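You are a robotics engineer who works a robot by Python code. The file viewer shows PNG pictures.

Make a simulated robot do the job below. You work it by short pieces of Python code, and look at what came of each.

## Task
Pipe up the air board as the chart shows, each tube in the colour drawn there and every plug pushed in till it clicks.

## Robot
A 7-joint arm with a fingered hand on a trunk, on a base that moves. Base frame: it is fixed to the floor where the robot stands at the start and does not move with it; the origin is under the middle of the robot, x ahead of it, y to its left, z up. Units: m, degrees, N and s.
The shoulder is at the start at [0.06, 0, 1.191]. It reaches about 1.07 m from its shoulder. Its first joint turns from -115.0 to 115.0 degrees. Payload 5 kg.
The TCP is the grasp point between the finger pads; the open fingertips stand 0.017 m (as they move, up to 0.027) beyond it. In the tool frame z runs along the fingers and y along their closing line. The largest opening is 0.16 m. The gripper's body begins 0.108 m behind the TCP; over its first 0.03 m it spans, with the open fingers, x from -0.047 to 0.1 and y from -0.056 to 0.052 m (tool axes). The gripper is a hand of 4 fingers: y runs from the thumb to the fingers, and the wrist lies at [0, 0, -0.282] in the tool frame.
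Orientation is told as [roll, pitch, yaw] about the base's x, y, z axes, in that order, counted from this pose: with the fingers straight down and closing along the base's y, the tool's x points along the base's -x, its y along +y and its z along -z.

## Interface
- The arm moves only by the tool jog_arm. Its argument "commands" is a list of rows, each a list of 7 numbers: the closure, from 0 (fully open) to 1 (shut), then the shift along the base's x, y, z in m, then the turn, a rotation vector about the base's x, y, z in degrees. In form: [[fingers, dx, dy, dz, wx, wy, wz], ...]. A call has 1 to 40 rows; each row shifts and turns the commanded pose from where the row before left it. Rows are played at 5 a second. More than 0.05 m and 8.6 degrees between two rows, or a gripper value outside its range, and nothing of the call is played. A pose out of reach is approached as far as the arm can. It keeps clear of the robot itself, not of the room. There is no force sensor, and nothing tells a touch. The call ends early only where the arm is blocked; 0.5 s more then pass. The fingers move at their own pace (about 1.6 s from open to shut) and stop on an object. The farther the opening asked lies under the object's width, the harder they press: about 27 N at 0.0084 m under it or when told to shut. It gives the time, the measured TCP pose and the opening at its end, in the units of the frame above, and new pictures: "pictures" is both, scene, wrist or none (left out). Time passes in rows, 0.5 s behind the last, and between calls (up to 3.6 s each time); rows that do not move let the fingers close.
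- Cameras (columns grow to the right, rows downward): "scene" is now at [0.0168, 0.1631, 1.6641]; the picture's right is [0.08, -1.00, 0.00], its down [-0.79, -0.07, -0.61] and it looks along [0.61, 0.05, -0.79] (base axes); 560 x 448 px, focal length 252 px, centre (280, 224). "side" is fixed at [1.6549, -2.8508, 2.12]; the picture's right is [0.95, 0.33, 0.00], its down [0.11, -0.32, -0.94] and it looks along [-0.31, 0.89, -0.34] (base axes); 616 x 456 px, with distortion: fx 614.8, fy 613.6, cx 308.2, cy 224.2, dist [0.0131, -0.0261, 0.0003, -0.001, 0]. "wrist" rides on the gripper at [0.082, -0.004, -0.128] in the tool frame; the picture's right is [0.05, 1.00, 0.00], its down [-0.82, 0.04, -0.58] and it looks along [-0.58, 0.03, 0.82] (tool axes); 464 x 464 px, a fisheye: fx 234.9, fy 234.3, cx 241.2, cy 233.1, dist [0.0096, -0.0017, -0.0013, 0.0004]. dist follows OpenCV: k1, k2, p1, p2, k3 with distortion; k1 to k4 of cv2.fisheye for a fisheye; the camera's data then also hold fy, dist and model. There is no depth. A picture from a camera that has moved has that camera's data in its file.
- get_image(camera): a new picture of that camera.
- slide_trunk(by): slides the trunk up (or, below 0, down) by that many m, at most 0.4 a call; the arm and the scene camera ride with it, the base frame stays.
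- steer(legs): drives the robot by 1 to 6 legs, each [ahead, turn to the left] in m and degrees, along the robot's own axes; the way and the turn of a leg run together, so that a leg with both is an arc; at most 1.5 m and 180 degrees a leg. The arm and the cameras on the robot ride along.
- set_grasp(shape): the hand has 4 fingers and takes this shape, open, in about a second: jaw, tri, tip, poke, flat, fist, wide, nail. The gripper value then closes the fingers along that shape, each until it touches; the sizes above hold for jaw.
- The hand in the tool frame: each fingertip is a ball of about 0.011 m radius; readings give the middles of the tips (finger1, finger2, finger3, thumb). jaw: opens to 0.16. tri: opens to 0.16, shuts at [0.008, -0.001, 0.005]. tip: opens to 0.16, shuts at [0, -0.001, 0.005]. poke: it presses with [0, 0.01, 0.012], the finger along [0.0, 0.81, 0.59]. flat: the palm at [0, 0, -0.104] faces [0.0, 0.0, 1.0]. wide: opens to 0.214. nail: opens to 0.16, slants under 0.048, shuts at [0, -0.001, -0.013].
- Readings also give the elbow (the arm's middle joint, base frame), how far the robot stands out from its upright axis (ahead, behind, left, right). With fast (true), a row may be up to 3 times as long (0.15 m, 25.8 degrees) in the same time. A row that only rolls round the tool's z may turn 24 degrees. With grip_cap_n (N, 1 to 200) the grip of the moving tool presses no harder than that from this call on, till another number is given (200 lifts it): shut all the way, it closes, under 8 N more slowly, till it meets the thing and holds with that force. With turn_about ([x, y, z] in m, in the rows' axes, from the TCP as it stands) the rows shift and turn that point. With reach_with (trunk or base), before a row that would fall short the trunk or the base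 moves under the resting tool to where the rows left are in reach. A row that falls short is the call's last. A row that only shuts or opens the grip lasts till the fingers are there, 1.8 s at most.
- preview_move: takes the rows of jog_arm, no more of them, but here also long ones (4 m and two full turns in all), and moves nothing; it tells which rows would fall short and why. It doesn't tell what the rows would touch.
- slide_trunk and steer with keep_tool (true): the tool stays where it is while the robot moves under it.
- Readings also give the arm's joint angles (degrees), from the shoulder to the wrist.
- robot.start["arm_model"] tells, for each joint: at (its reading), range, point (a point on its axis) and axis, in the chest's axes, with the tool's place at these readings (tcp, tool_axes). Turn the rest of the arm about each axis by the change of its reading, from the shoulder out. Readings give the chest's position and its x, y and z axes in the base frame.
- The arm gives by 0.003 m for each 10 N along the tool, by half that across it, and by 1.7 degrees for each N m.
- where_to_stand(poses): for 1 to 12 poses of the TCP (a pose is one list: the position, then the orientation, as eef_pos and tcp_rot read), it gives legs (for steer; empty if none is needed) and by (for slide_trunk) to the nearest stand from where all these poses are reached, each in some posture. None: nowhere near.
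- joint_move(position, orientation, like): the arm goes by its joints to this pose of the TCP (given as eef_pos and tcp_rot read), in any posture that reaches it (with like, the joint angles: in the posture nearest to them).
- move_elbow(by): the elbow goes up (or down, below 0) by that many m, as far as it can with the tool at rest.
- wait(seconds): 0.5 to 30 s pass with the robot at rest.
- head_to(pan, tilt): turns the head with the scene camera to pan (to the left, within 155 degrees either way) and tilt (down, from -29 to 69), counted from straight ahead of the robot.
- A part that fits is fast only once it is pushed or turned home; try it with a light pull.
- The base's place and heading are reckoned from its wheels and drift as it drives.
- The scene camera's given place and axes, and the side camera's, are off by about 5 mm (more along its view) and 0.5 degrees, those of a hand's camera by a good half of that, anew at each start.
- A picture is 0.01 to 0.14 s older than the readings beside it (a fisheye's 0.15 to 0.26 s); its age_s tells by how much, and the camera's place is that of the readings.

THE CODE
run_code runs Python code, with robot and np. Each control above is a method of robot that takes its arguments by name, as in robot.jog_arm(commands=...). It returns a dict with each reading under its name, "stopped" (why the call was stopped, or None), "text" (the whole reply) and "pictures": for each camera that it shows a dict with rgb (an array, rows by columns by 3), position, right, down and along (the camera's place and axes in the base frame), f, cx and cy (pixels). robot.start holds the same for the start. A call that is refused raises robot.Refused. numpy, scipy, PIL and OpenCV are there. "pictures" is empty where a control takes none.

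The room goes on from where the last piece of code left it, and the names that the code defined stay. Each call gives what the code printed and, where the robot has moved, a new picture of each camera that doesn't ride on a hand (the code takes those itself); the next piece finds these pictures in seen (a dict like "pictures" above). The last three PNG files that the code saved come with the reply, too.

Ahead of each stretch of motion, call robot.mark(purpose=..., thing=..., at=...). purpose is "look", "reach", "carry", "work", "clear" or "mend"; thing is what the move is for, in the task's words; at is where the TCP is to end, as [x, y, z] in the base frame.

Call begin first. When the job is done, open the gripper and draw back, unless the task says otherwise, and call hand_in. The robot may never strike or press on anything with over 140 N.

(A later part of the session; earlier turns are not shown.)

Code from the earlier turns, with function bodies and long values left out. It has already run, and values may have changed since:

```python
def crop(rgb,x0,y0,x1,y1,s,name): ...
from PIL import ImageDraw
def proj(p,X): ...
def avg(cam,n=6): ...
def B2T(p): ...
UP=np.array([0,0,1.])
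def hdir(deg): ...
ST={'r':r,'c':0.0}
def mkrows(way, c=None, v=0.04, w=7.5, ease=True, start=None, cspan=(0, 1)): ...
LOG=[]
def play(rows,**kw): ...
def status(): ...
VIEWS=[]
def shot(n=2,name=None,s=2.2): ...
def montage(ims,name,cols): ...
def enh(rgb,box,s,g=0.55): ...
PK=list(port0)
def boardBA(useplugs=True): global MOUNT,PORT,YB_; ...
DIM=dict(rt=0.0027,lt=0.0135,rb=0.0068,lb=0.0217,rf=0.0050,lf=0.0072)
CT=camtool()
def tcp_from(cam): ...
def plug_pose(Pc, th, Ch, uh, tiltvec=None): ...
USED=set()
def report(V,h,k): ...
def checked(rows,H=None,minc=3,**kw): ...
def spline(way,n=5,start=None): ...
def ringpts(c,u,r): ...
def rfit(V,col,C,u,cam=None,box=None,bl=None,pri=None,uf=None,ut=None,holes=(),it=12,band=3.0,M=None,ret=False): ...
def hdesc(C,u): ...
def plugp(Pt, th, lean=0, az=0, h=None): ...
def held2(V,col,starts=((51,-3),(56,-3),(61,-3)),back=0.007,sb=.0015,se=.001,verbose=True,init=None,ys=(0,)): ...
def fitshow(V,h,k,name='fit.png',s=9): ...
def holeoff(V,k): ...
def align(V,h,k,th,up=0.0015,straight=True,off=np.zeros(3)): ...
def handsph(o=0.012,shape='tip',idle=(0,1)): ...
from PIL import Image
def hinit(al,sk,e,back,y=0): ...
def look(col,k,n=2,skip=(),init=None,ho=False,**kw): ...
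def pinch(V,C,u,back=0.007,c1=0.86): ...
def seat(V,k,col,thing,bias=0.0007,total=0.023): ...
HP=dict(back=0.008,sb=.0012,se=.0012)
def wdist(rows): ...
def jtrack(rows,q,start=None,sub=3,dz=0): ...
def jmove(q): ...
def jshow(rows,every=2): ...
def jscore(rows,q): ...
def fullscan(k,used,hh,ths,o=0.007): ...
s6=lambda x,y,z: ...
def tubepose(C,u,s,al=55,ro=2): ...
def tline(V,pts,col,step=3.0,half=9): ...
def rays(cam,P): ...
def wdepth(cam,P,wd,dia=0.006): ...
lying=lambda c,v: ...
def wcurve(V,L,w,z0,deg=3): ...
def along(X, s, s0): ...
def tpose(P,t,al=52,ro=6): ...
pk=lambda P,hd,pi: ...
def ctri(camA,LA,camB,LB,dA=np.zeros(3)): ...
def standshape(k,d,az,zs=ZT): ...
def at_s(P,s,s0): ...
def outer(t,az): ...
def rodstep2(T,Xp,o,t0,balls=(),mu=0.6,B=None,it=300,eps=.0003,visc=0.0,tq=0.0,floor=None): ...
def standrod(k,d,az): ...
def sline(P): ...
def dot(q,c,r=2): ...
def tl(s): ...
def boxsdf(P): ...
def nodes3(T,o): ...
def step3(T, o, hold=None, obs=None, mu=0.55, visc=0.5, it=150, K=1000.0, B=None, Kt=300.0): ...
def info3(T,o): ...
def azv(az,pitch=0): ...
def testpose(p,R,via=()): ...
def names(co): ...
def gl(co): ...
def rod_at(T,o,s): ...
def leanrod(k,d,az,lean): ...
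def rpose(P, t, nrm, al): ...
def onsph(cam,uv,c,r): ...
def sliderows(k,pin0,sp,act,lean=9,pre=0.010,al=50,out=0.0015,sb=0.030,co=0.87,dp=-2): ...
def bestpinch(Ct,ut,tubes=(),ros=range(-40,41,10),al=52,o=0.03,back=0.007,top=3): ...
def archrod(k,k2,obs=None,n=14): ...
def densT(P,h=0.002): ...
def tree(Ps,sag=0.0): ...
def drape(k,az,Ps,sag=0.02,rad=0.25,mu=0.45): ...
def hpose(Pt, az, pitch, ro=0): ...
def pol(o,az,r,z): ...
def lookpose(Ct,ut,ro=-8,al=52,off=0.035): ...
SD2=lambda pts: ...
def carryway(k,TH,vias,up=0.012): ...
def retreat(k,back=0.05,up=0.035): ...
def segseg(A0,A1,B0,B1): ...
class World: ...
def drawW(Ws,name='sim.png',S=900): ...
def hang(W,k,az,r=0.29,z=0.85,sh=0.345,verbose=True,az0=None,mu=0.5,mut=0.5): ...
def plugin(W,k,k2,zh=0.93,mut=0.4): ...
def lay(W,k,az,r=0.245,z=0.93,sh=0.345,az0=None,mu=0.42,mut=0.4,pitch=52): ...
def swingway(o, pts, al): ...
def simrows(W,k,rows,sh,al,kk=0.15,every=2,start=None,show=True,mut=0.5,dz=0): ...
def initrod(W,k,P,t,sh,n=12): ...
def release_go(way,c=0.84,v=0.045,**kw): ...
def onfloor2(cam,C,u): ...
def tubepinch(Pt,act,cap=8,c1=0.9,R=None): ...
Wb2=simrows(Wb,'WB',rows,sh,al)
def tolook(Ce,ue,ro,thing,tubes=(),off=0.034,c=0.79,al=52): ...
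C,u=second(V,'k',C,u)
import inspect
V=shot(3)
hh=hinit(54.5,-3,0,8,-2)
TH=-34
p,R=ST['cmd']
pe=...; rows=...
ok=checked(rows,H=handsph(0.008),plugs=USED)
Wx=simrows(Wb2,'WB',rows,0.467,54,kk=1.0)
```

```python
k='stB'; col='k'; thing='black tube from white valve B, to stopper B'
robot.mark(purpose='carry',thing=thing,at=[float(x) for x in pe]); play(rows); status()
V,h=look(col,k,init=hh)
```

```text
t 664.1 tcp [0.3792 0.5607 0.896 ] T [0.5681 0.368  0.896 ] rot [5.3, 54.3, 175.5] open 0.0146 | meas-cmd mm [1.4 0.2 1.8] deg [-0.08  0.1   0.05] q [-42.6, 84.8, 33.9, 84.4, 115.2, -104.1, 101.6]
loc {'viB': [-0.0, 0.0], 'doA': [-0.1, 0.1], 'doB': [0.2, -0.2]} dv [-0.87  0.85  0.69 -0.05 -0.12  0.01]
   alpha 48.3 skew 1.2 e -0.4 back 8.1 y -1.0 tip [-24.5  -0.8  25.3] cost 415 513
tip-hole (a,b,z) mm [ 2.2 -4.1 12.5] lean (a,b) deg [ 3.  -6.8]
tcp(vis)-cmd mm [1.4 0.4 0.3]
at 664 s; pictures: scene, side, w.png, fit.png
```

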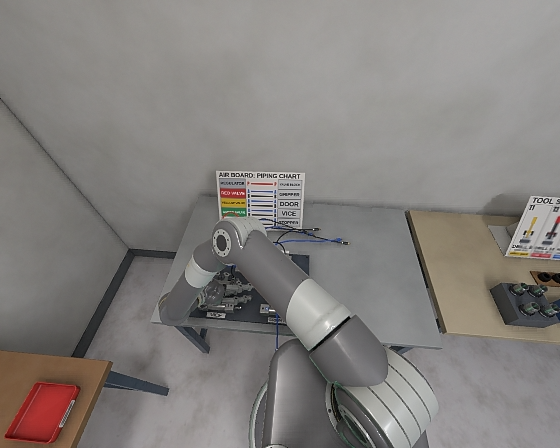

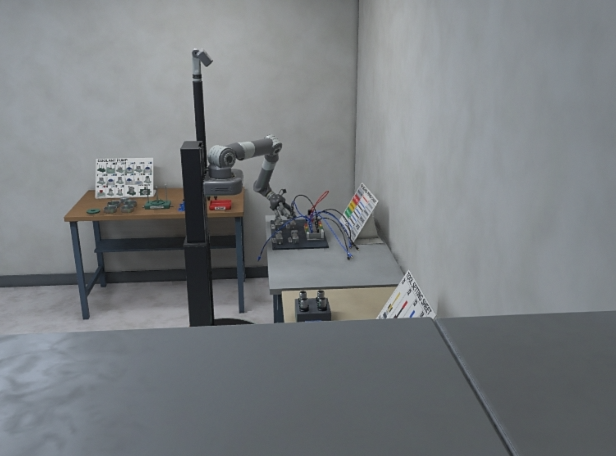

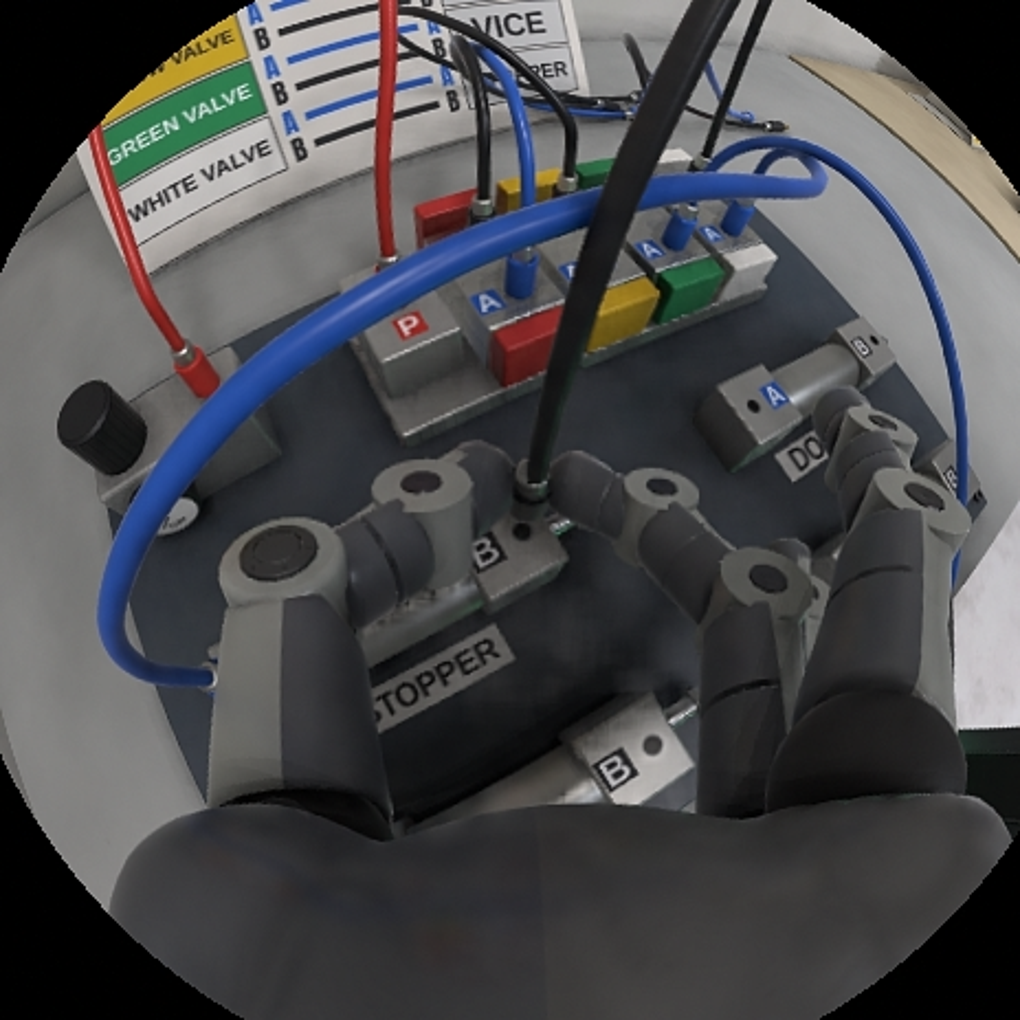

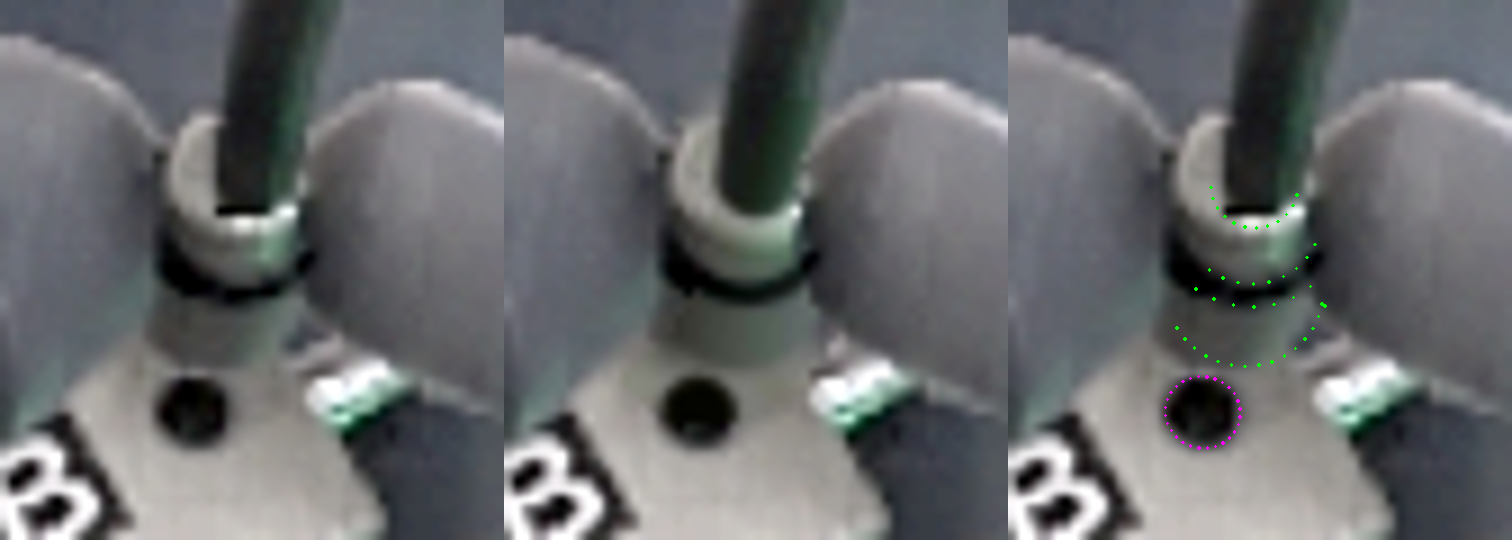

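```python
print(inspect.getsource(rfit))
h=held2(V,'k',starts=((48,-3),(52,-3),(50,-7)),ys=(-0.002,-0.003),**HP); V['tip'],_=report(V,h,k); V['h']=h; fitshow(V,h,k)
```

```text
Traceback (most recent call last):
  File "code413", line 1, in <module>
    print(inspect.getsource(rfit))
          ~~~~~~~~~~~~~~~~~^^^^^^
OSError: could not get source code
at 664 s; pictures: none, as the robot has not moved
```

```python
h=held2(V,'k',starts=((48,-3),(52,-3),(50,-7)),ys=(-0.002,-0.003),**HP); V['tip'],_=report(V,h,k); V['h']=h; fitshow(V,h,k)
```

```text
alpha 48.2 skew -0.7 e -0.3 back 8.2 y -1.3 tip [-24.5  -2.2  25.5] cost 401 485
   alpha 49.1 skew -2.5 e -0.5 back 7.9 y -1.4 tip [-24.7  -3.2  24.6] cost 377 485
   alpha 48.5 skew -1.1 e -0.5 back 8.0 y -1.3 tip [-24.5  -2.5  25. ] cost 389 485
   alpha 48.9 skew -0.0 e -0.4 back 8.1 y -1.3 tip [-24.7  -1.8  25. ] cost 424 485
   alpha 48.7 skew -2.4 e -0.4 back 8.3 y -1.5 tip [-24.7  -3.4  25.2] cost 378 485
   alpha 48.1 skew -0.6 e -0.5 back 8.0 y -1.4 tip [-24.4  -2.2  25.2] cost 404 485
tip-hole (a,b,z) mm [ 3.  -1.7 12.6] lean (a,b) deg [ 4.2 -3.3]
at 664 s; pictures: fit.png
```

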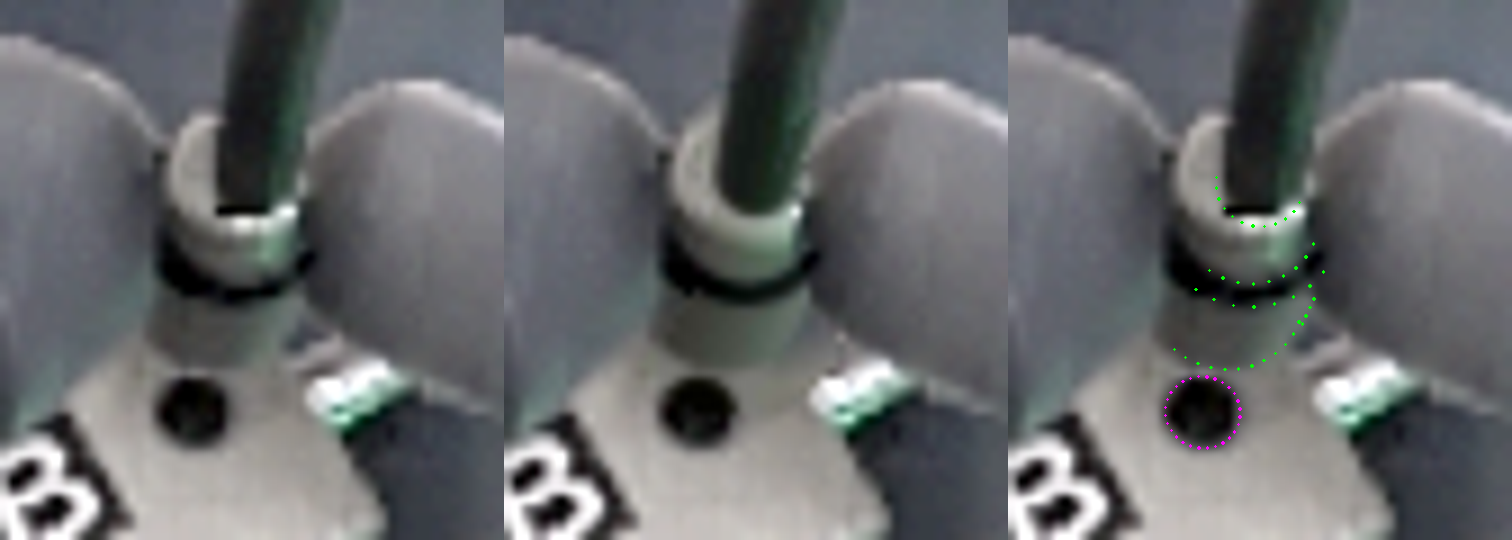

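```python
def rings(V,h,box=(224,204,262,252),s=13,g=.55):
    box=np.array(box); I=enh(V['rgb'],box,s,g); I=I if isinstance(I,Image.Image) else Image.fromarray(I); d=ImageDraw.Draw(I); C,u=h; lb=DIM['lb']/2
    for c,r,cl in [(C+u*lb,DIM['rb'],(0,255,0)),(C-u*lb,DIM['rb'],(0,255,255)),(C-u*lb,DIM['rf'],(255,255,0)),(C-u*(lb+DIM['lf']),DIM['rf'],(255,0,0))]:
        for q in (proj(CT,ringpts(c,u,r))-box[:2]+.5)*s: d.ellipse([q[0]-1.2,q[1]-1.2,q[0]+1.2,q[1]+1.2],fill=cl)
    return I
montage([rings(V,(h[0]+[0,dy,0],h[1])) for dy in (0,-0.0005,-0.001)],'fit.png',3)
```

```text
at 664 s; pictures: fit.png
```

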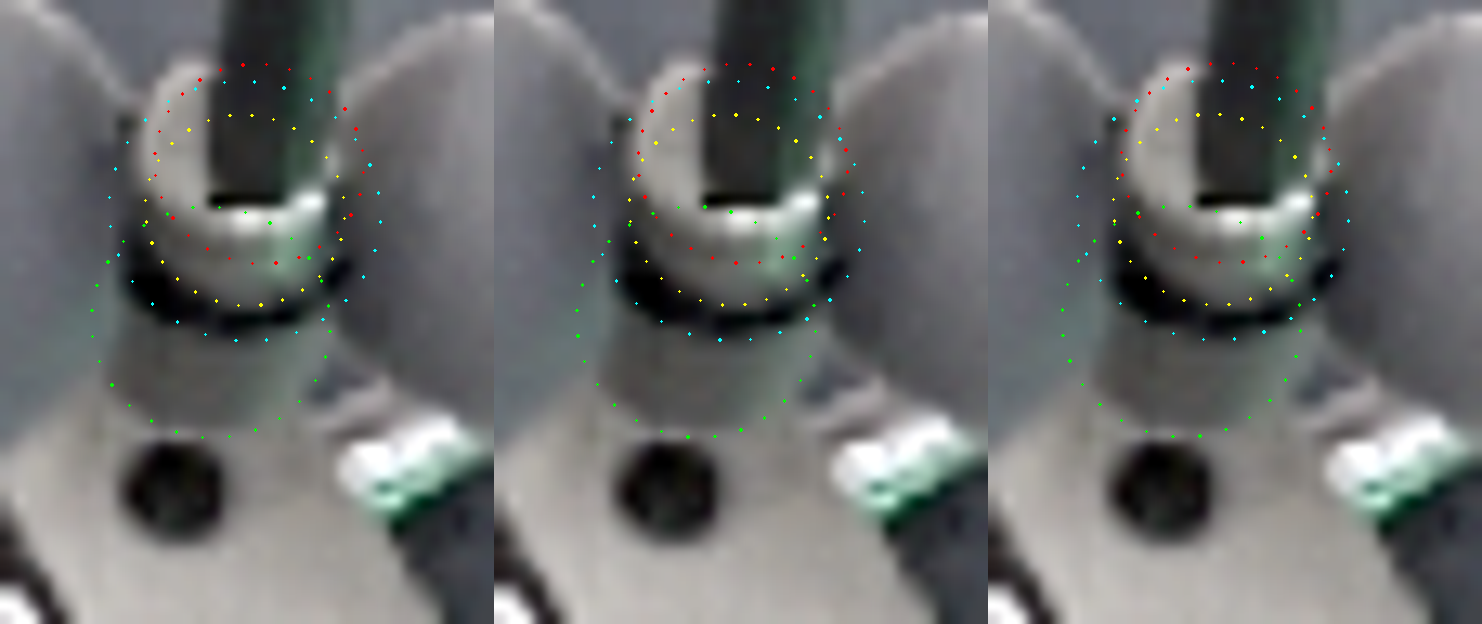

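```python
h=hinit(49.1,-1.5,-0.5,7.9,-1.4); print(hdesc(*h)); h=(h[0]+[0,-0.0019-h[0][1],0],h[1]); print(hdesc(*h))
fullscan('stB',USED,h,[-28,-32,-34,-38,-42])
ho=holeoff(V,k); align(V,h,k,TH,up=0.0025,off=ho+hdir(203+TH)*0.0006)
V,h=look(col,k,init=h,ho=True); V['off']=(V['off']+ho*2)/3
montage([rings(V,(h[0]+[0,dy,0],h[1])) for dy in (0,-0.0005,-0.001)],'r.png',3)
```

```text
alpha 49.1 skew -1.5 e -0.5 back 7.9 y -1.4 tip [-24.7  -2.7  24.7]
alpha 49.1 skew -1.5 e -0.5 back 7.9 y -1.2 tip [-24.7  -2.5  24.7]
stB -28: 7 stbar/thn w0.61 | -32: 8 stbar/thn w0.63 | -34: 8 stbar/thn w0.63 | -38: 8 stbar/thn w0.65 | -42: 5 virod/f30 w0.66
hole shift px [-0.2  -0.07] mm [0.1 0.1 0. ] gain 9
t 665.1 tcp [0.3779 0.5606 0.8854] T [0.5669 0.3684 0.8854] rot [2.0, 49.2, 171.4] open 0.0146 | meas-cmd mm [1.  0.1 0.9] deg [ 0.12 -0.07 -0.25] q [-39.3, 84.2, 35.9, 86.1, 112.3, -99.2, 100.5]
loc {'viB': [0.0, -0.0], 'doA': [-0.1, 0.4], 'doB': [0.2, -0.2]} dv [-1.24  0.34 -0.35  0.02 -0.12  0.01]
   alpha 49.2 skew 1.5 e -0.4 back 8.3 y -1.1 tip [-25.   -0.8  25.1] cost 533 445
tip-hole (a,b,z) mm [-2.  -1.   2.9] lean (a,b) deg [-1.7 -2.5]
hole shift px [-0.28  0.27] mm [-0.1  0.3  0. ] gain 0
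tcp(vis)-cmd mm [0.6 0.5 1.1]
at 665 s; pictures: scene, side, w.png, fit.png, r.png
```

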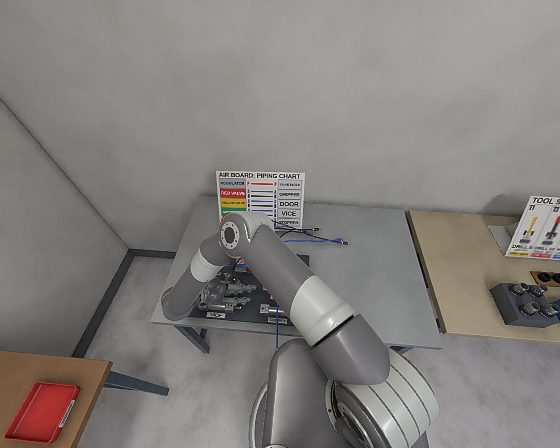

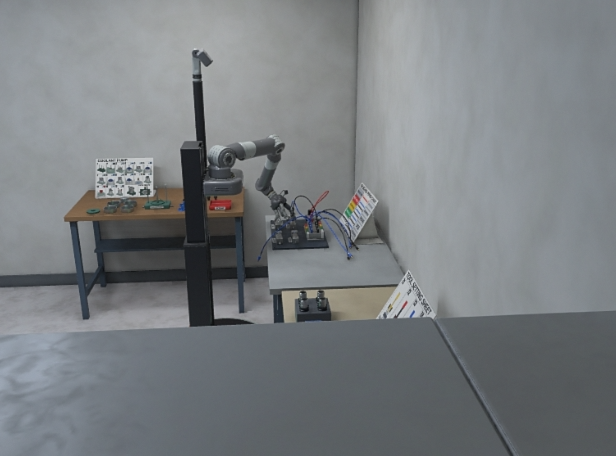

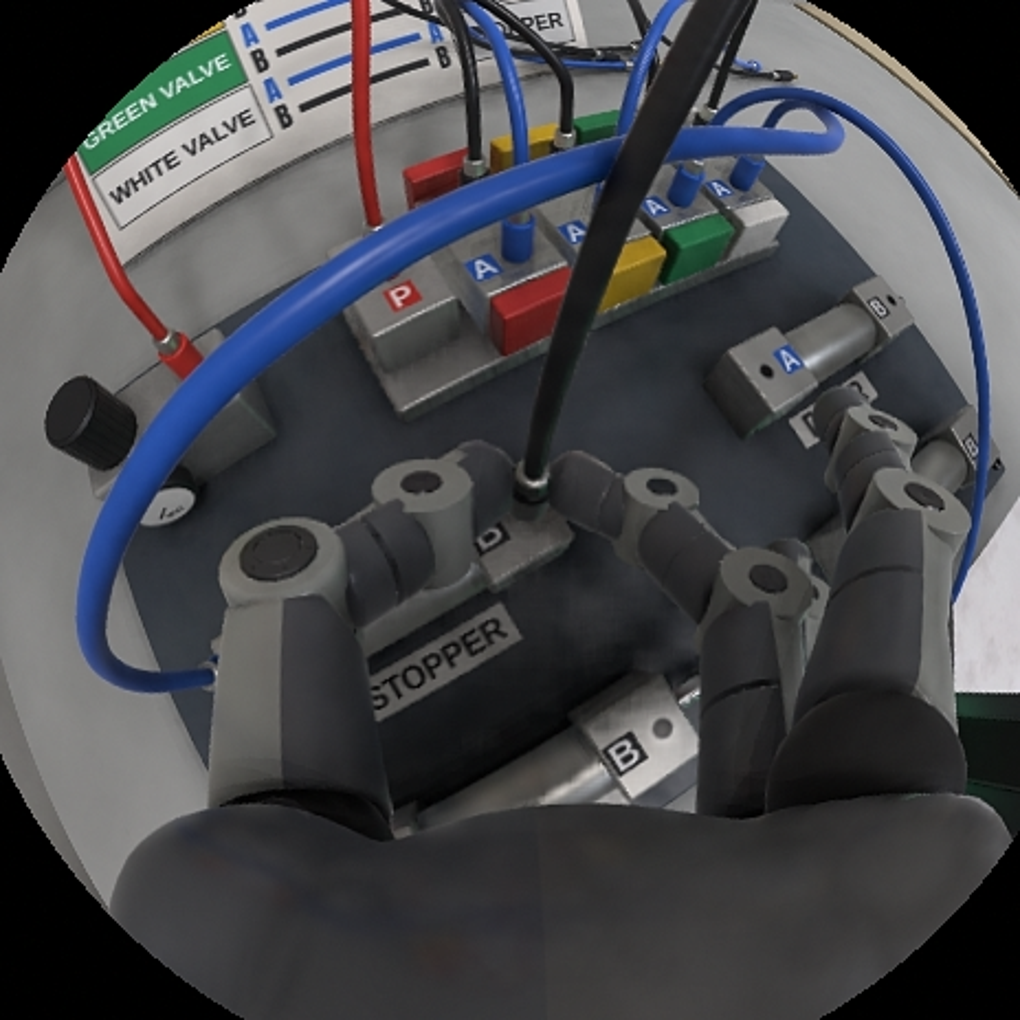

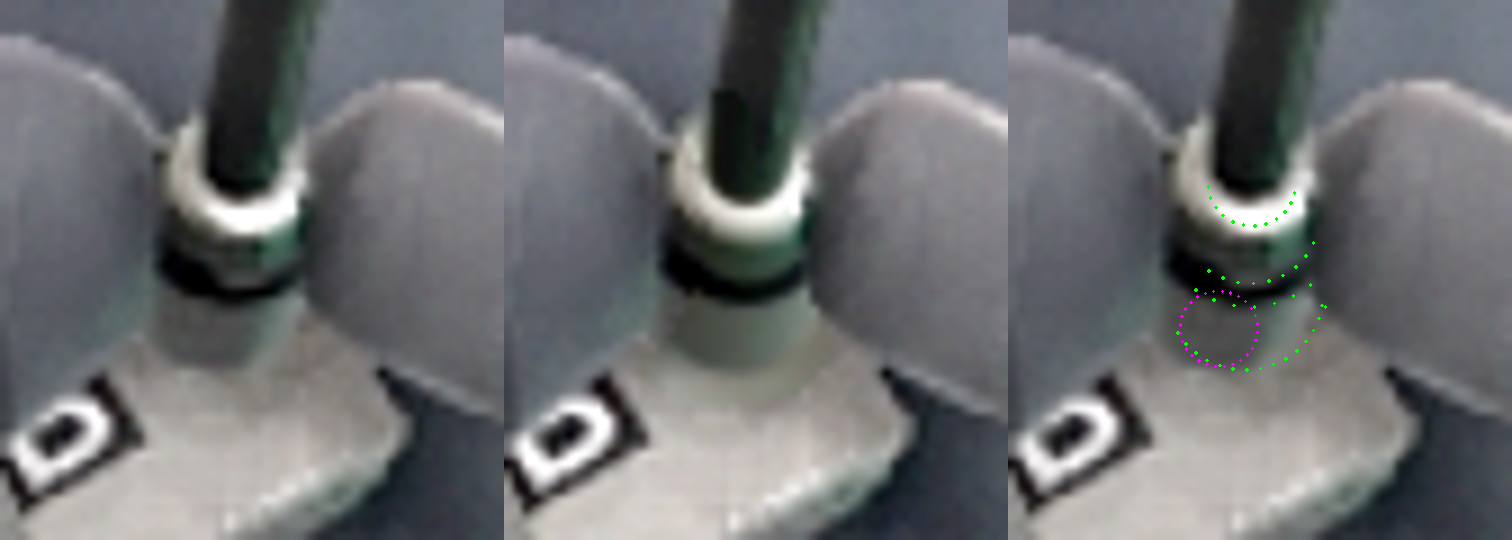

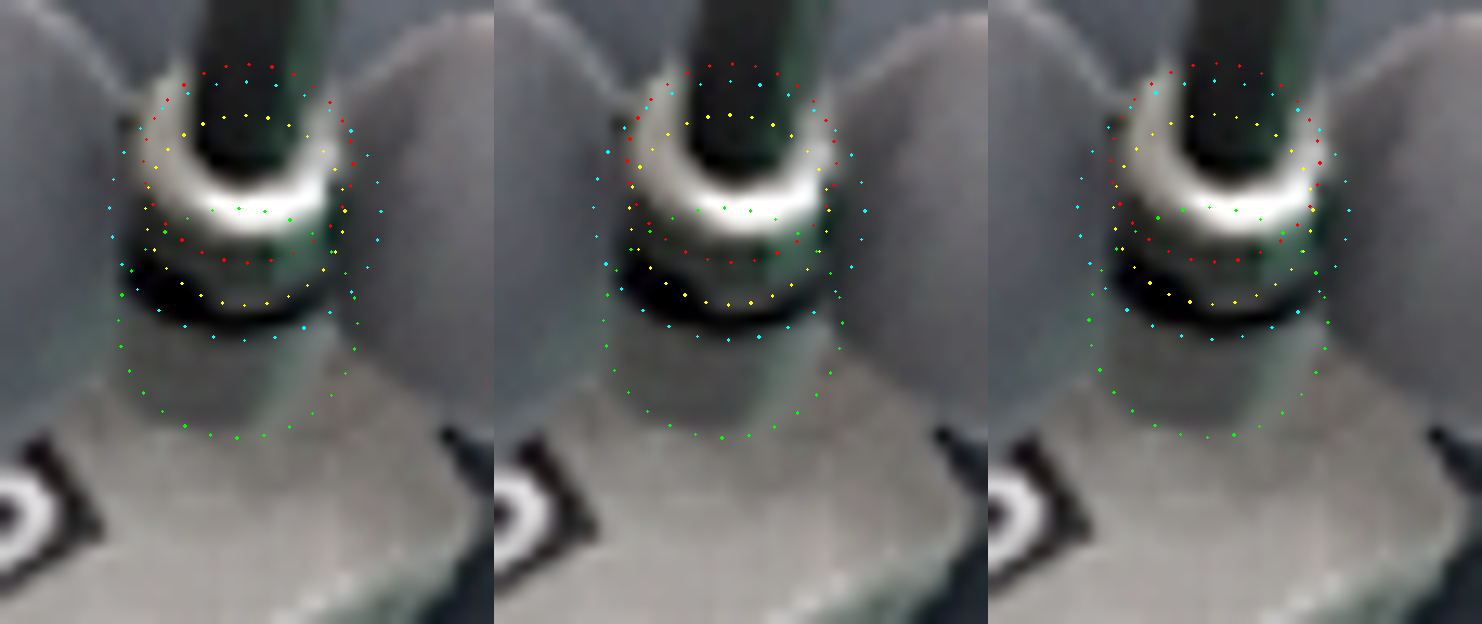

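```python
h=hinit(49.2,-1.4,-0.45,8.1,-1.4); h=(h[0]+[0,-0.0018-h[0][1],0],h[1]); print(hdesc(*h))
V['tip'],_=report(V,h,k); V['h']=h; V['off']=ho
Vp,h=seat(V,k,col,thing,total=0.0232)
```

```text
alpha 49.2 skew -1.4 e -0.4 back 8.1 y -1.1 tip [-24.9  -2.4  24.9]
tip-hole (a,b,z) mm [-1.2  0.5  3.1] lean (a,b) deg [-0.1  0. ]
twist [-0.13  0.05 -0.25]
t 666.4 tcp [0.3793 0.5615 0.8793] T [0.5685 0.3687 0.8793] rot [1.7, 49.2, 171.4] open 0.015 | meas-cmd mm [1.7 0.7 4.9] deg [ 0.32 -0.1  -0.02] q [-39.1, 85.7, 36.4, 84.8, 111.4, -99.9, 100.6]
loc {'viB': [0.1, -0.0], 'doA': [-0.1, 0.1], 'doB': [0.1, -0.1]} dv [ 0.02 -0.62 -0.03 -0.02 -0.07  0.08]
   alpha 47.4 skew 0.2 e -0.3 back 8.1 y -1.4 tip [-24.1  -1.8  25.7] cost 294 441
tip-hole (a,b,z) mm [ 1.4 -0.8 -3.9] lean (a,b) deg [ 0.8 -2.2]
tcp(vis)-cmd mm [1.7 0.3 4.2]
ENTER lag 3.6 twist [-0.33  0.04 -0.02]
t 668.0 tcp [0.3779 0.5623 0.8649] T [0.5676 0.3699 0.8649] rot [1.3, 49.5, 171.1] open 0.0001 | meas-cmd mm [0.3 1.5 6.7] deg [ 0.53 -0.44 -0.02] q [-39.9, 87.3, 35.7, 83.1, 110.4, -99.0, 100.6]
loc {'doB': [0.0, 0.0]} dv [-0.29 -0.19  0.03  0.02 -0.03 -0.03]
   alpha 45.5 skew -3.9 e 0.0 back 8.0 y 1.0 tip [-23.1  -1.8  26.7] cost 3 52
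tip-hole (a,b,z) mm [  2.3   0.3 -17.4] lean (a,b) deg [5.  0.5]
tcp(vis)-cmd mm [1.2 2.  6.7]
PUSH depth -17.4 lag 5.5
enc lag 5.8 twist [-0.6   0.33 -0.02] [(-0.4, 'stBh', 'thn'), (4.9, 'stbar', 'th0')]
at 668 s; pictures: scene, side, w.png, fit.png
```

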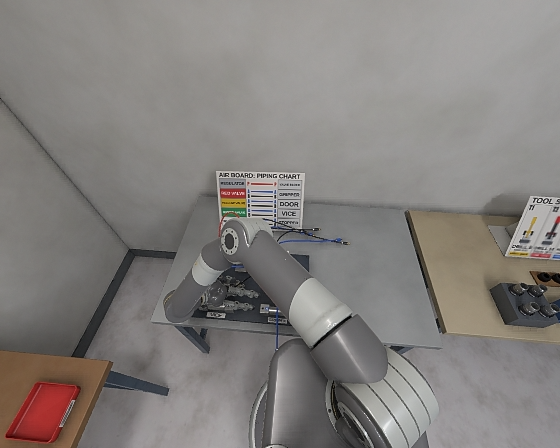

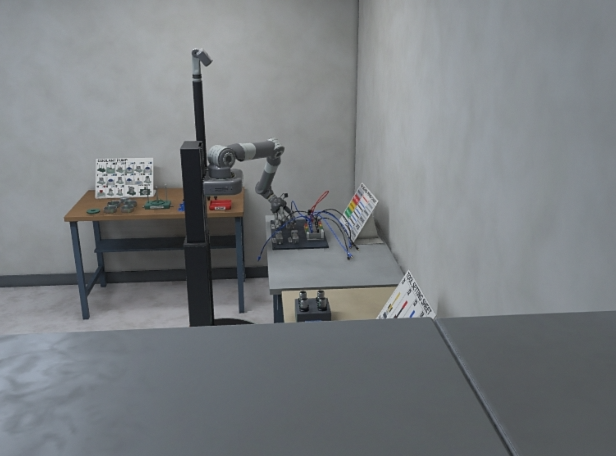

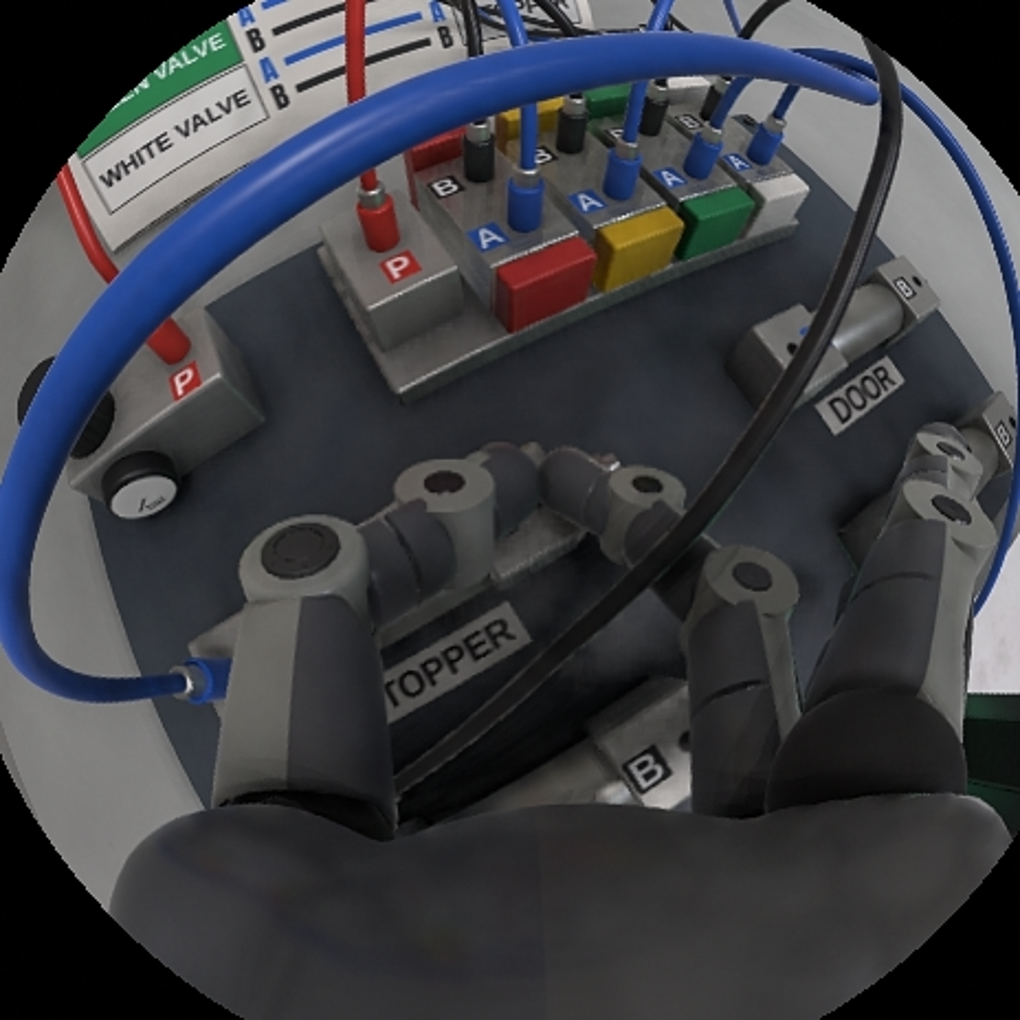

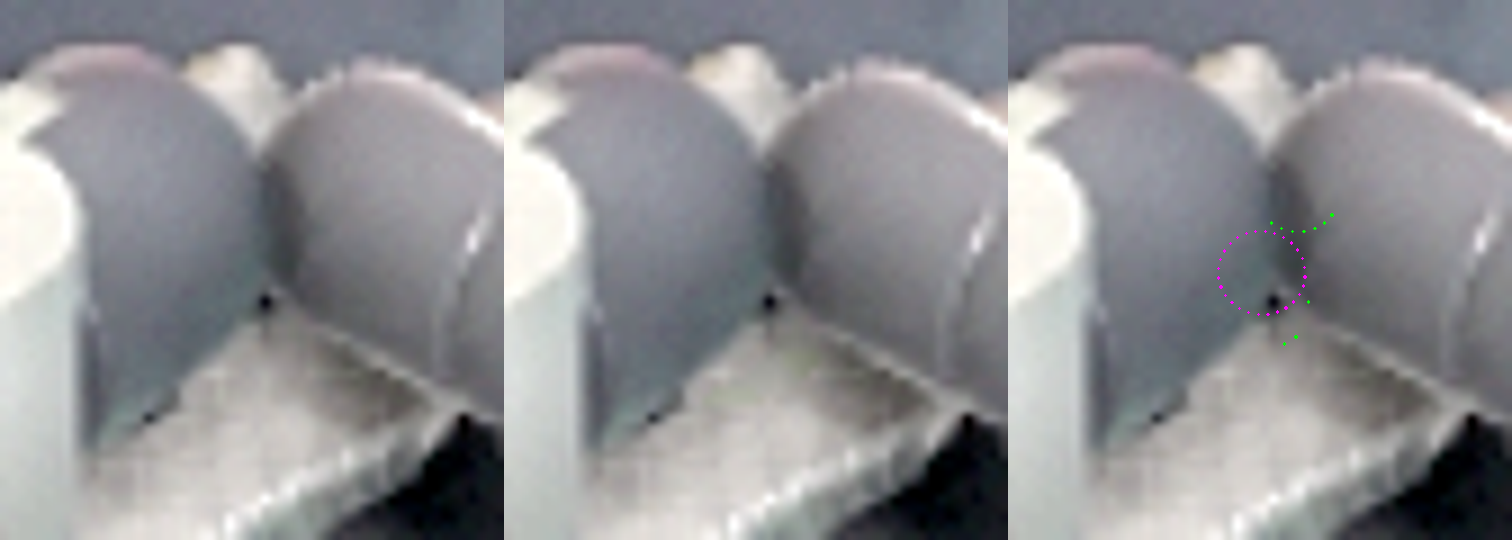

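```python
V1=VIEWS[-2]; 
montage([rings(V1,V1['h']),rings(VIEWS[-3],VIEWS[-3]['h'])],'r.png',2)
SC=avg('scene',4); crop(SC['rgb'],170,240,310,340,8,'sc.png')
SDn=avg('side',6); crop(SDn['rgb'],240,170,380,270,8,'sd.png')
print([ (np.round(v['eef'][0],4)) for v in VIEWS[-4:]])
```

```text
[array([0.3792, 0.5607, 0.896 ]), array([0.3779, 0.5606, 0.8854]), array([0.3793, 0.5615, 0.8793]), array([0.3779, 0.5623, 0.8649])]
at 668 s; pictures: r.png, sc.png, sd.png
```

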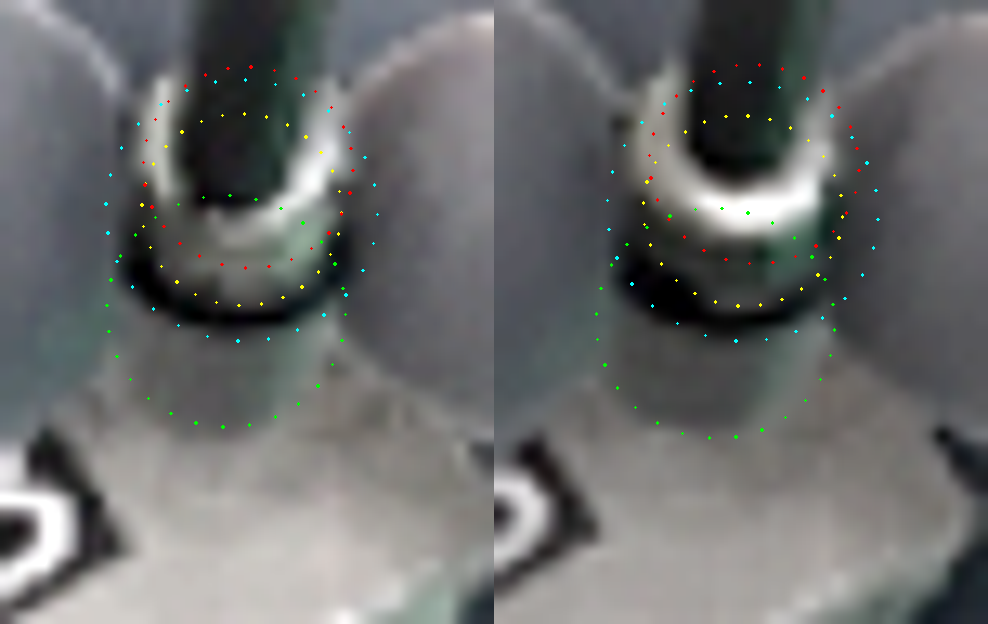

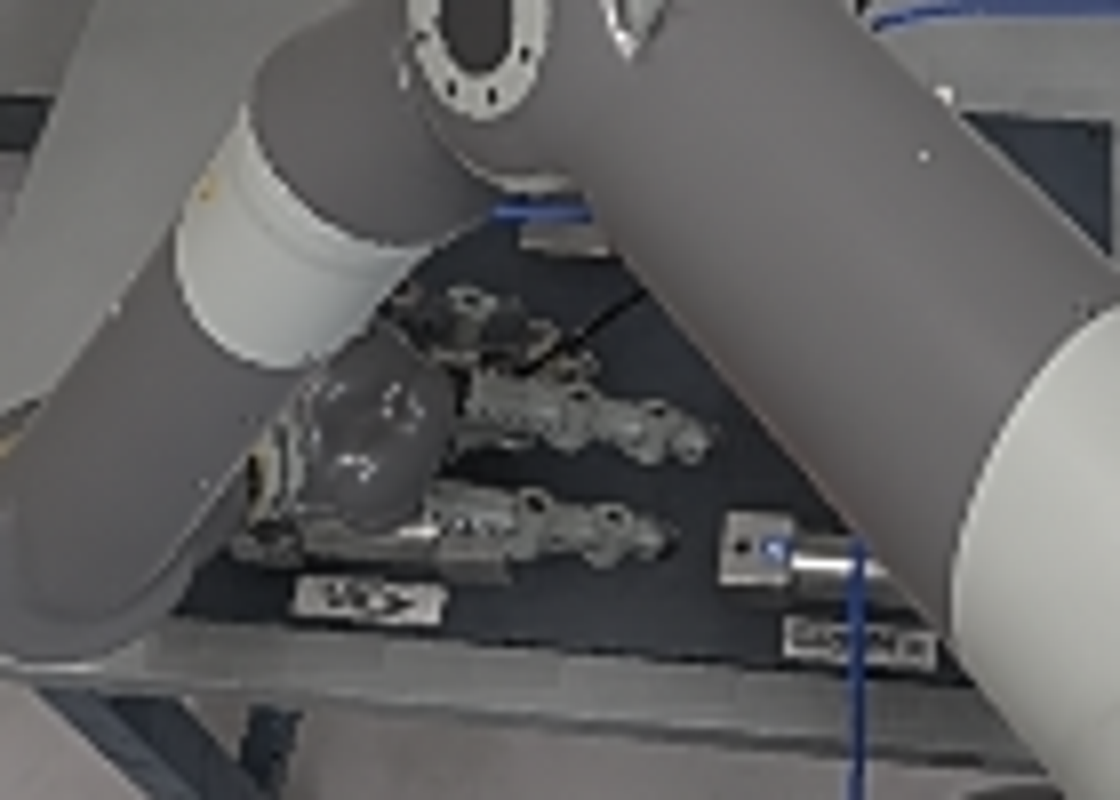

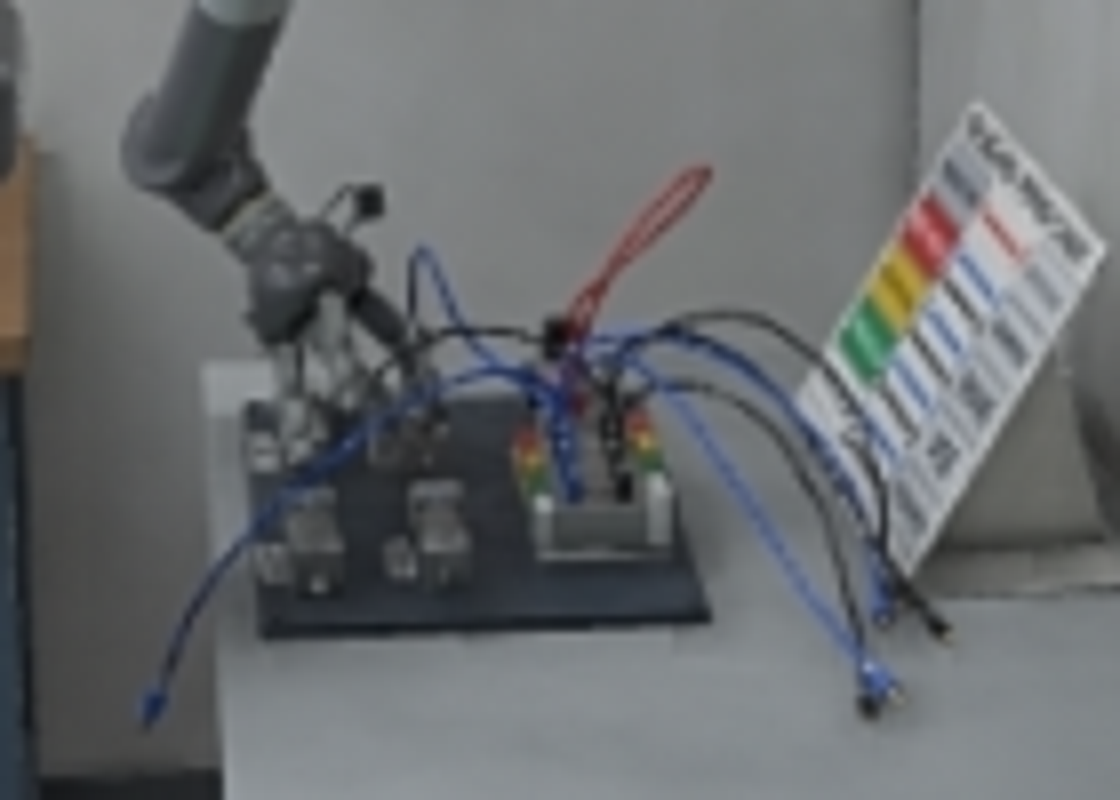

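```python
for i,v in enumerate(VIEWS):
    if 'tip' in v and 'h' in v:
        ks=min(PK,key=lambda q:np.linalg.norm((PORT[q]-v['tip'])[:2])); p,R=tcp_from(v['cam']); u=R@v['h'][1]
        w=-R[:,2]*[1,1,0]; w/=np.linalg.norm(w); s=np.cross(UP,w); e=(v['tip']-PORT[ks])*1e3
        print(i,ks,'tip w %.1f s %.1f z %.1f'%(e@w,e@s,e[2]),'lean w %.1f s %.1f'%(np.degrees(u@w),np.degrees(u@s)),'encz %.1f'%((v['eef'][0][2]-PORT[ks][2])*1e3),hdesc(*v['h'])[:48],'open %.4f'%v['open'])
print(len(LOG),LOG[-1] if len(str(LOG[-1]))<600 else type(LOG[-1]))
```

```text
lean w 1.7 s -1.1 encz 35.6 alpha 56.8 skew -5.5 e -0.1 back 7.0 y -2.2 tip  open 0.0093
71 regP tip w 1.0 s -1.0 z -3.5 lean w 2.8 s -0.5 encz 29.9 alpha 58.2 skew -4.9 e -0.3 back 6.7 y -2.1 tip  open 0.0093
72 regP tip w 0.8 s -0.7 z -10.9 lean w 3.0 s -0.4 encz 23.5 alpha 58.9 skew -4.8 e -0.0 back 6.9 y -1.9 tip  open 0.0098
73 regP tip w 1.2 s -0.4 z -10.2 lean w 2.7 s 0.7 encz 24.5 alpha 57.7 skew -3.7 e 0.3 back 7.3 y -2.1 tip [ open 0.0094
74 regP tip w 1.7 s -0.9 z -7.7 lean w 3.6 s -0.3 encz 28.5 alpha 58.5 skew -4.7 e -0.2 back 6.7 y -2.3 tip  open 0.0093
75 regP tip w -0.5 s -0.4 z 4.9 lean w 1.9 s -1.4 encz 39.2 alpha 57.3 skew -5.7 e -0.3 back 6.9 y -2.2 tip  open 0.0093
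76 regP tip w -0.5 s -0.3 z 4.0 lean w 2.1 s -1.2 encz 39.2 alpha 57.5 skew -5.5 e 0.1 back 7.4 y -2.2 tip [ open 0.0093
77 regP tip w 1.1 s -1.1 z -2.7 lean w 1.9 s -0.7 encz 29.8 alpha 57.3 skew -5.0 e -0.0 back 6.9 y -2.2 tip  open 0.0093
78 regP tip w 0.9 s -0.6 z -9.0 lean w 2.1 s 0.1 encz 23.5 alpha 57.8 skew -4.2 e 0.1 back 7.1 y -2.1 tip [ open 0.0095
79 regP tip w 0.8 s -0.7 z -11.0 lean w 2.6 s -0.5 encz 23.3 alpha 58.3 skew -4.9 e -0.1 back 7.1 y -1.9 tip  open 0.0096
80 regP tip w 0.8 s -0.7 z -11.3 lean w 2.7 s -0.7 encz 23.1 alpha 58.5 skew -5.0 e -0.4 back 7.0 y -1.9 tip  open 0.0098
81 regP tip w 1.0 s -0.7 z -8.4 lean w 0.7 s -0.4 encz 26.4 alpha 55.6 skew -4.7 e -0.0 back 6.8 y -2.4 tip  open 0.0092
83 regP tip w 0.5 s -1.0 z -9.3 lean w -1.1 s -1.7 encz 31.4 alpha 54.1 skew -5.9 e -0.8 back 14.1 y -0.6 tip open 0.0063
84 regP tip w -0.3 s -0.5 z -9.9 lean w -0.8 s -1.1 encz 31.9 alpha 54.6 skew -5.1 e -0.8 back 14.2 y -0.3 tip open 0.0069
85 regP tip w -1.5 s 0.1 z -12.1 lean w -1.2 s 0.2 encz 29.7 alpha 54.4 skew -3.9 e -0.8 back 14.1 y -0.3 tip open 0.0070
86 regP tip w -1.7 s 0.6 z -12.2 lean w -1.2 s 0.6 encz 29.3 alpha 54.7 skew -3.5 e -0.9 back 14.0 y 0.0 tip  open 0.0070
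87 regP tip w -1.0 s 0.3 z -11.8 lean w -2.0 s 0.6 encz 29.3 alpha 53.4 skew -3.5 e -0.9 back 14.2 y -0.4 tip open 0.0069
88 regP tip w 0.1 s -0.8 z -10.4 lean w -3.9 s -0.2 encz 30.6 alpha 51.1 skew -4.1 e -1.3 back 14.1 y -1.0 tip open 0.0067
89 regP tip w 0.5 s -1.3 z -5.0 lean w -1.8 s -2.4 encz 37.5 alpha 53.3 skew -6.5 e -1.2 back 14.2 y -0.2 tip open 0.0068
90 regP tip w -1.4 s -1.7 z -11.3 lean w -2.8 s -2.4 encz 29.5 alpha 53.2 skew -6.3 e -0.9 back 14.0 y -0.3 tip open 0.0070
91 regP tip w -1.7 s -2.2 z -11.9 lean w -2.5 s -2.4 encz 29.1 alpha 53.7 skew -6.4 e -1.0 back 14.1 y -0.5 tip open 0.0072
92 regP tip w 0.3 s -0.9 z -11.5 lean w -1.3 s -1.5 encz 30.7 alpha 54.1 skew -5.5 e -0.5 back 15.0 y -0.3 tip open 0.0070
104 P tip w 7.2 s -0.2 z 10.0 lean w 7.9 s 0.1 encz 50.3 alpha 60.2 skew -1.9 e -2.3 back 13.1 y -1.4 tip open 0.0086
105 P tip w 0.2 s -0.2 z 1.4 lean w 0.7 s 0.8 encz 42.6 alpha 60.9 skew -1.1 e -2.2 back 13.1 y -1.1 tip open 0.0086
106 P tip w 0.5 s 0.9 z -4.5 lean w 1.3 s 2.0 encz 36.3 alpha 61.9 skew 0.4 e -1.9 back 13.5 y -1.2 tip  open 0.0089
107 P tip w 1.4 s 0.2 z -10.5 lean w 2.0 s 1.0 encz 28.7 alpha 62.7 skew -0.6 e -1.9 back 13.3 y -0.9 tip open 0.0098
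108 P tip w 1.5 s -0.1 z -9.6 lean w 1.6 s -0.1 encz 30.9 alpha 61.9 skew -1.8 e -2.3 back 13.2 y -1.1 tip open 0.0098
120 YB tip w 1.5 s -1.8 z 10.3 lean w -1.7 s -1.9 encz 45.7 alpha 51.7 skew -3.7 e 1.4 back 8.6 y -0.1 tip [ open 0.0108
121 YB tip w 1.3 s 0.2 z 2.5 lean w 0.6 s 0.2 encz 37.5 alpha 52.0 skew -3.7 e 1.6 back 8.7 y -0.2 tip [ open 0.0108
122 YB tip w 0.2 s 0.3 z -5.6 lean w -0.6 s 0.7 encz 29.8 alpha 50.9 skew -3.4 e 1.7 back 8.5 y -0.1 tip [ open 0.0112
123 YB tip w -0.1 s 0.3 z -11.6 lean w -0.7 s 0.6 encz 23.5 alpha 51.1 skew -3.5 e 1.6 back 8.1 y 0.1 tip [- open 0.0111
124 YB tip w -0.1 s 0.2 z -15.2 lean w 0.0 s 1.5 encz 20.3 alpha 51.8 skew -2.8 e 2.0 back 8.8 y -0.2 tip [ open 0.0110
125 YB tip w 0.4 s -0.7 z -13.6 lean w -0.8 s 0.9 encz 20.5 alpha 51.3 skew -3.7 e 1.1 back 6.8 y -0.4 tip [ open 0.0111
127 YB tip w 0.2 s -0.2 z -12.9 lean w -1.1 s 0.5 encz 31.0 alpha 50.4 skew -3.5 e -0.8 back 15.9 y -0.8 tip open 0.0055
128 YB tip w 0.3 s -0.3 z -13.8 lean w -0.7 s 0.4 encz 28.4 alpha 51.2 skew -3.6 e -0.8 back 15.9 y -0.5 tip open 0.0058
129 YB tip w 0.3 s -0.1 z -13.0 lean w -1.2 s 0.9 encz 30.7 alpha 50.3 skew -3.0 e -0.8 back 15.9 y -0.8 tip open 0.0055
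146 GB tip w 1.2 s 2.7 z 9.5 lean w -0.5 s 4.0 encz 44.0 alpha 54.0 skew -2.2 e 0.6 back 7.4 y -2.8 tip [ open 0.0160
147 GB tip w 0.8 s 0.2 z 2.5 lean w 0.1 s -0.4 encz 36.9 alpha 54.2 skew -2.6 e 0.6 back 7.4 y -2.7 tip [ open 0.0160
148 GB tip w 0.4 s -0.2 z -5.7 lean w -0.7 s -0.8 encz 28.5 alpha 53.4 skew -3.0 e 0.7 back 7.6 y -2.8 tip [ open 0.0161
149 GB tip w 0.2 s -0.4 z -14.7 lean w 0.6 s -0.8 encz 20.2 alpha 55.3 skew -3.1 e 0.9 back 7.8 y -2.6 tip [ open 0.0162
157 YA tip w 2.8 s 1.0 z 10.2 lean w -0.3 s -1.2 encz 44.2 alpha 51.8 skew -7.4 e 0.2 back 8.1 y -1.5 tip [ open 0.0108
158 YA tip w 1.6 s 0.8 z 2.1 lean w 2.9 s 1.8 encz 36.3 alpha 54.9 skew -5.8 e 0.1 back 7.9 y -1.6 tip [ open 0.0109
159 YA tip w 0.7 s 0.0 z -4.8 lean w 2.9 s 4.2 encz 30.9 alpha 55.8 skew -5.1 e 0.3 back 7.9 y -1.4 tip [ open 0.0111
160 YA tip w 0.8 s -0.1 z -13.3 lean w 2.5 s 2.2 encz 22.1 alpha 55.8 skew -7.0 e 0.2 back 8.0 y -0.7 tip [ open 0.0118
171 WB tip w 1.3 s -1.8 z 13.3 lean w -0.2 s -2.3 encz 44.9 alpha 52.9 skew -5.6 e 0.5 back 8.1 y -2.4 tip [ open 0.0113
172 WB tip w 0.3 s -0.1 z -0.1 lean w 0.8 s 1.4 encz 34.7 alpha 53.6 skew -4.2 e 0.9 back 8.1 y -2.7 tip [ open 0.0113
173 WB tip w 0.2 s 0.6 z -5.4 lean w 0.9 s 2.3 encz 29.8 alpha 54.0 skew -3.3 e 1.3 back 8.5 y -2.5 tip [ open 0.0114
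174 WB tip w 0.1 s 0.6 z -14.6 lean w 0.6 s 0.5 encz 20.1 alpha 54.2 skew -5.0 e 0.9 back 8.1 y -1.8 tip [ open 0.0117
184 GA tip w 2.4 s -2.7 z 10.3 lean w 3.9 s -1.0 encz 46.5 alpha 57.1 skew -5.6 e 0.4 back 7.9 y -1.7 tip [ open 0.0110
185 GA tip w 2.2 s -0.9 z 22.3 lean w 1.2 s 0.0 encz 57.6 alpha 54.1 skew -4.4 e 0.2 back 8.2 y -1.7 tip [ open 0.0109
186 GA tip w 1.2 s -0.8 z 2.2 lean w 0.7 s -1.3 encz 37.8 alpha 55.0 skew -5.8 e -0.0 back 8.1 y -1.9 tip  open 0.0110
187 GA tip w 0.1 s -0.3 z -4.6 lean w -0.6 s -0.2 encz 30.5 alpha 53.8 skew -4.5 e 0.4 back 8.1 y -1.7 tip [ open 0.0110
188 GA tip w -0.6 s -0.2 z -14.1 lean w -0.9 s 0.3 encz 21.3 alpha 54.1 skew -3.7 e 0.7 back 8.0 y -1.6 tip [ open 0.0110
198 WA tip w -0.6 s -0.6 z 12.5 lean w -0.7 s -1.0 encz 48.3 alpha 53.5 skew -4.9 e 0.6 back 8.4 y -2.1 tip [ open 0.0092
199 WA tip w 0.5 s -1.1 z 1.5 lean w 0.4 s -0.0 encz 37.4 alpha 53.4 skew -4.6 e 0.5 back 8.2 y -2.0 tip [ open 0.0092
200 WA tip w 0.3 s -2.1 z -6.1 lean w -1.3 s -2.7 encz 28.8 alpha 51.7 skew -7.3 e 0.5 back 8.3 y -2.2 tip [ open 0.0092
201 WA tip w 0.3 s -1.4 z -13.8 lean w 0.8 s -0.9 encz 21.3 alpha 54.7 skew -5.7 e 0.6 back 8.1 y -1.7 tip [ open 0.0099
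227 stA tip w -0.1 s 0.4 z 12.1 lean w 3.2 s 1.0 encz 48.4 alpha 58.2 skew -2.6 e -0.2 back 8.0 y -1.5 tip  open 0.0149
228 stA tip w 1.3 s 0.5 z 2.5 lean w 0.3 s 0.7 encz 38.0 alpha 58.6 skew -2.1 e -0.3 back 8.0 y -1.4 tip  open 0.0149
229 stA tip w -0.4 s 1.1 z -6.0 lean w 0.9 s 1.4 encz 29.4 alpha 59.3 skew -1.5 e -0.1 back 8.3 y -1.3 tip  open 0.0149
230 stA tip w 0.5 s 0.8 z -13.5 lean w 1.4 s 0.7 encz 21.7 alpha 60.1 skew -2.0 e -0.4 back 7.4 y -0.4 tip  open 0.0155
244 stB tip w -3.4 s -0.3 z 12.6 lean w -5.3 s 0.4 encz 48.6 alpha 49.1 skew -2.5 e -0.5 back 7.9 y -1.4 tip  open 0.0146
245 stB tip w 1.3 s 0.3 z 3.1 lean w 0.1 s 0.0 encz 38.0 alpha 49.2 skew -1.4 e -0.4 back 8.1 y -1.1 tip  open 0.0146
246 stB tip w -1.6 s -0.1 z -3.9 lean w -1.9 s 1.4 encz 31.9 alpha 47.4 skew 0.2 e -0.3 back 8.1 y -1.4 tip [ open 0.0150
247 stB tip w -1.8 s -1.6 z -17.4 lean w -3.9 s -3.2 encz 17.5 alpha 45.5 skew -3.9 e 0.0 back 8.0 y 1.0 tip [- open 0.0001
235 (668.0, array([0.3776, 0.5608, 0.8582]), array([[ 0.6475, -0.1712,  0.7426],
       [-0.0932, -0.9849, -0.1458],
       [ 0.7563,  0.0251, -0.6537]]), [0.3779, 0.5623, 0.8649], [1.3, 49.5, 171.1])
at 668 s; pictures: none, as the robot has not moved
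```

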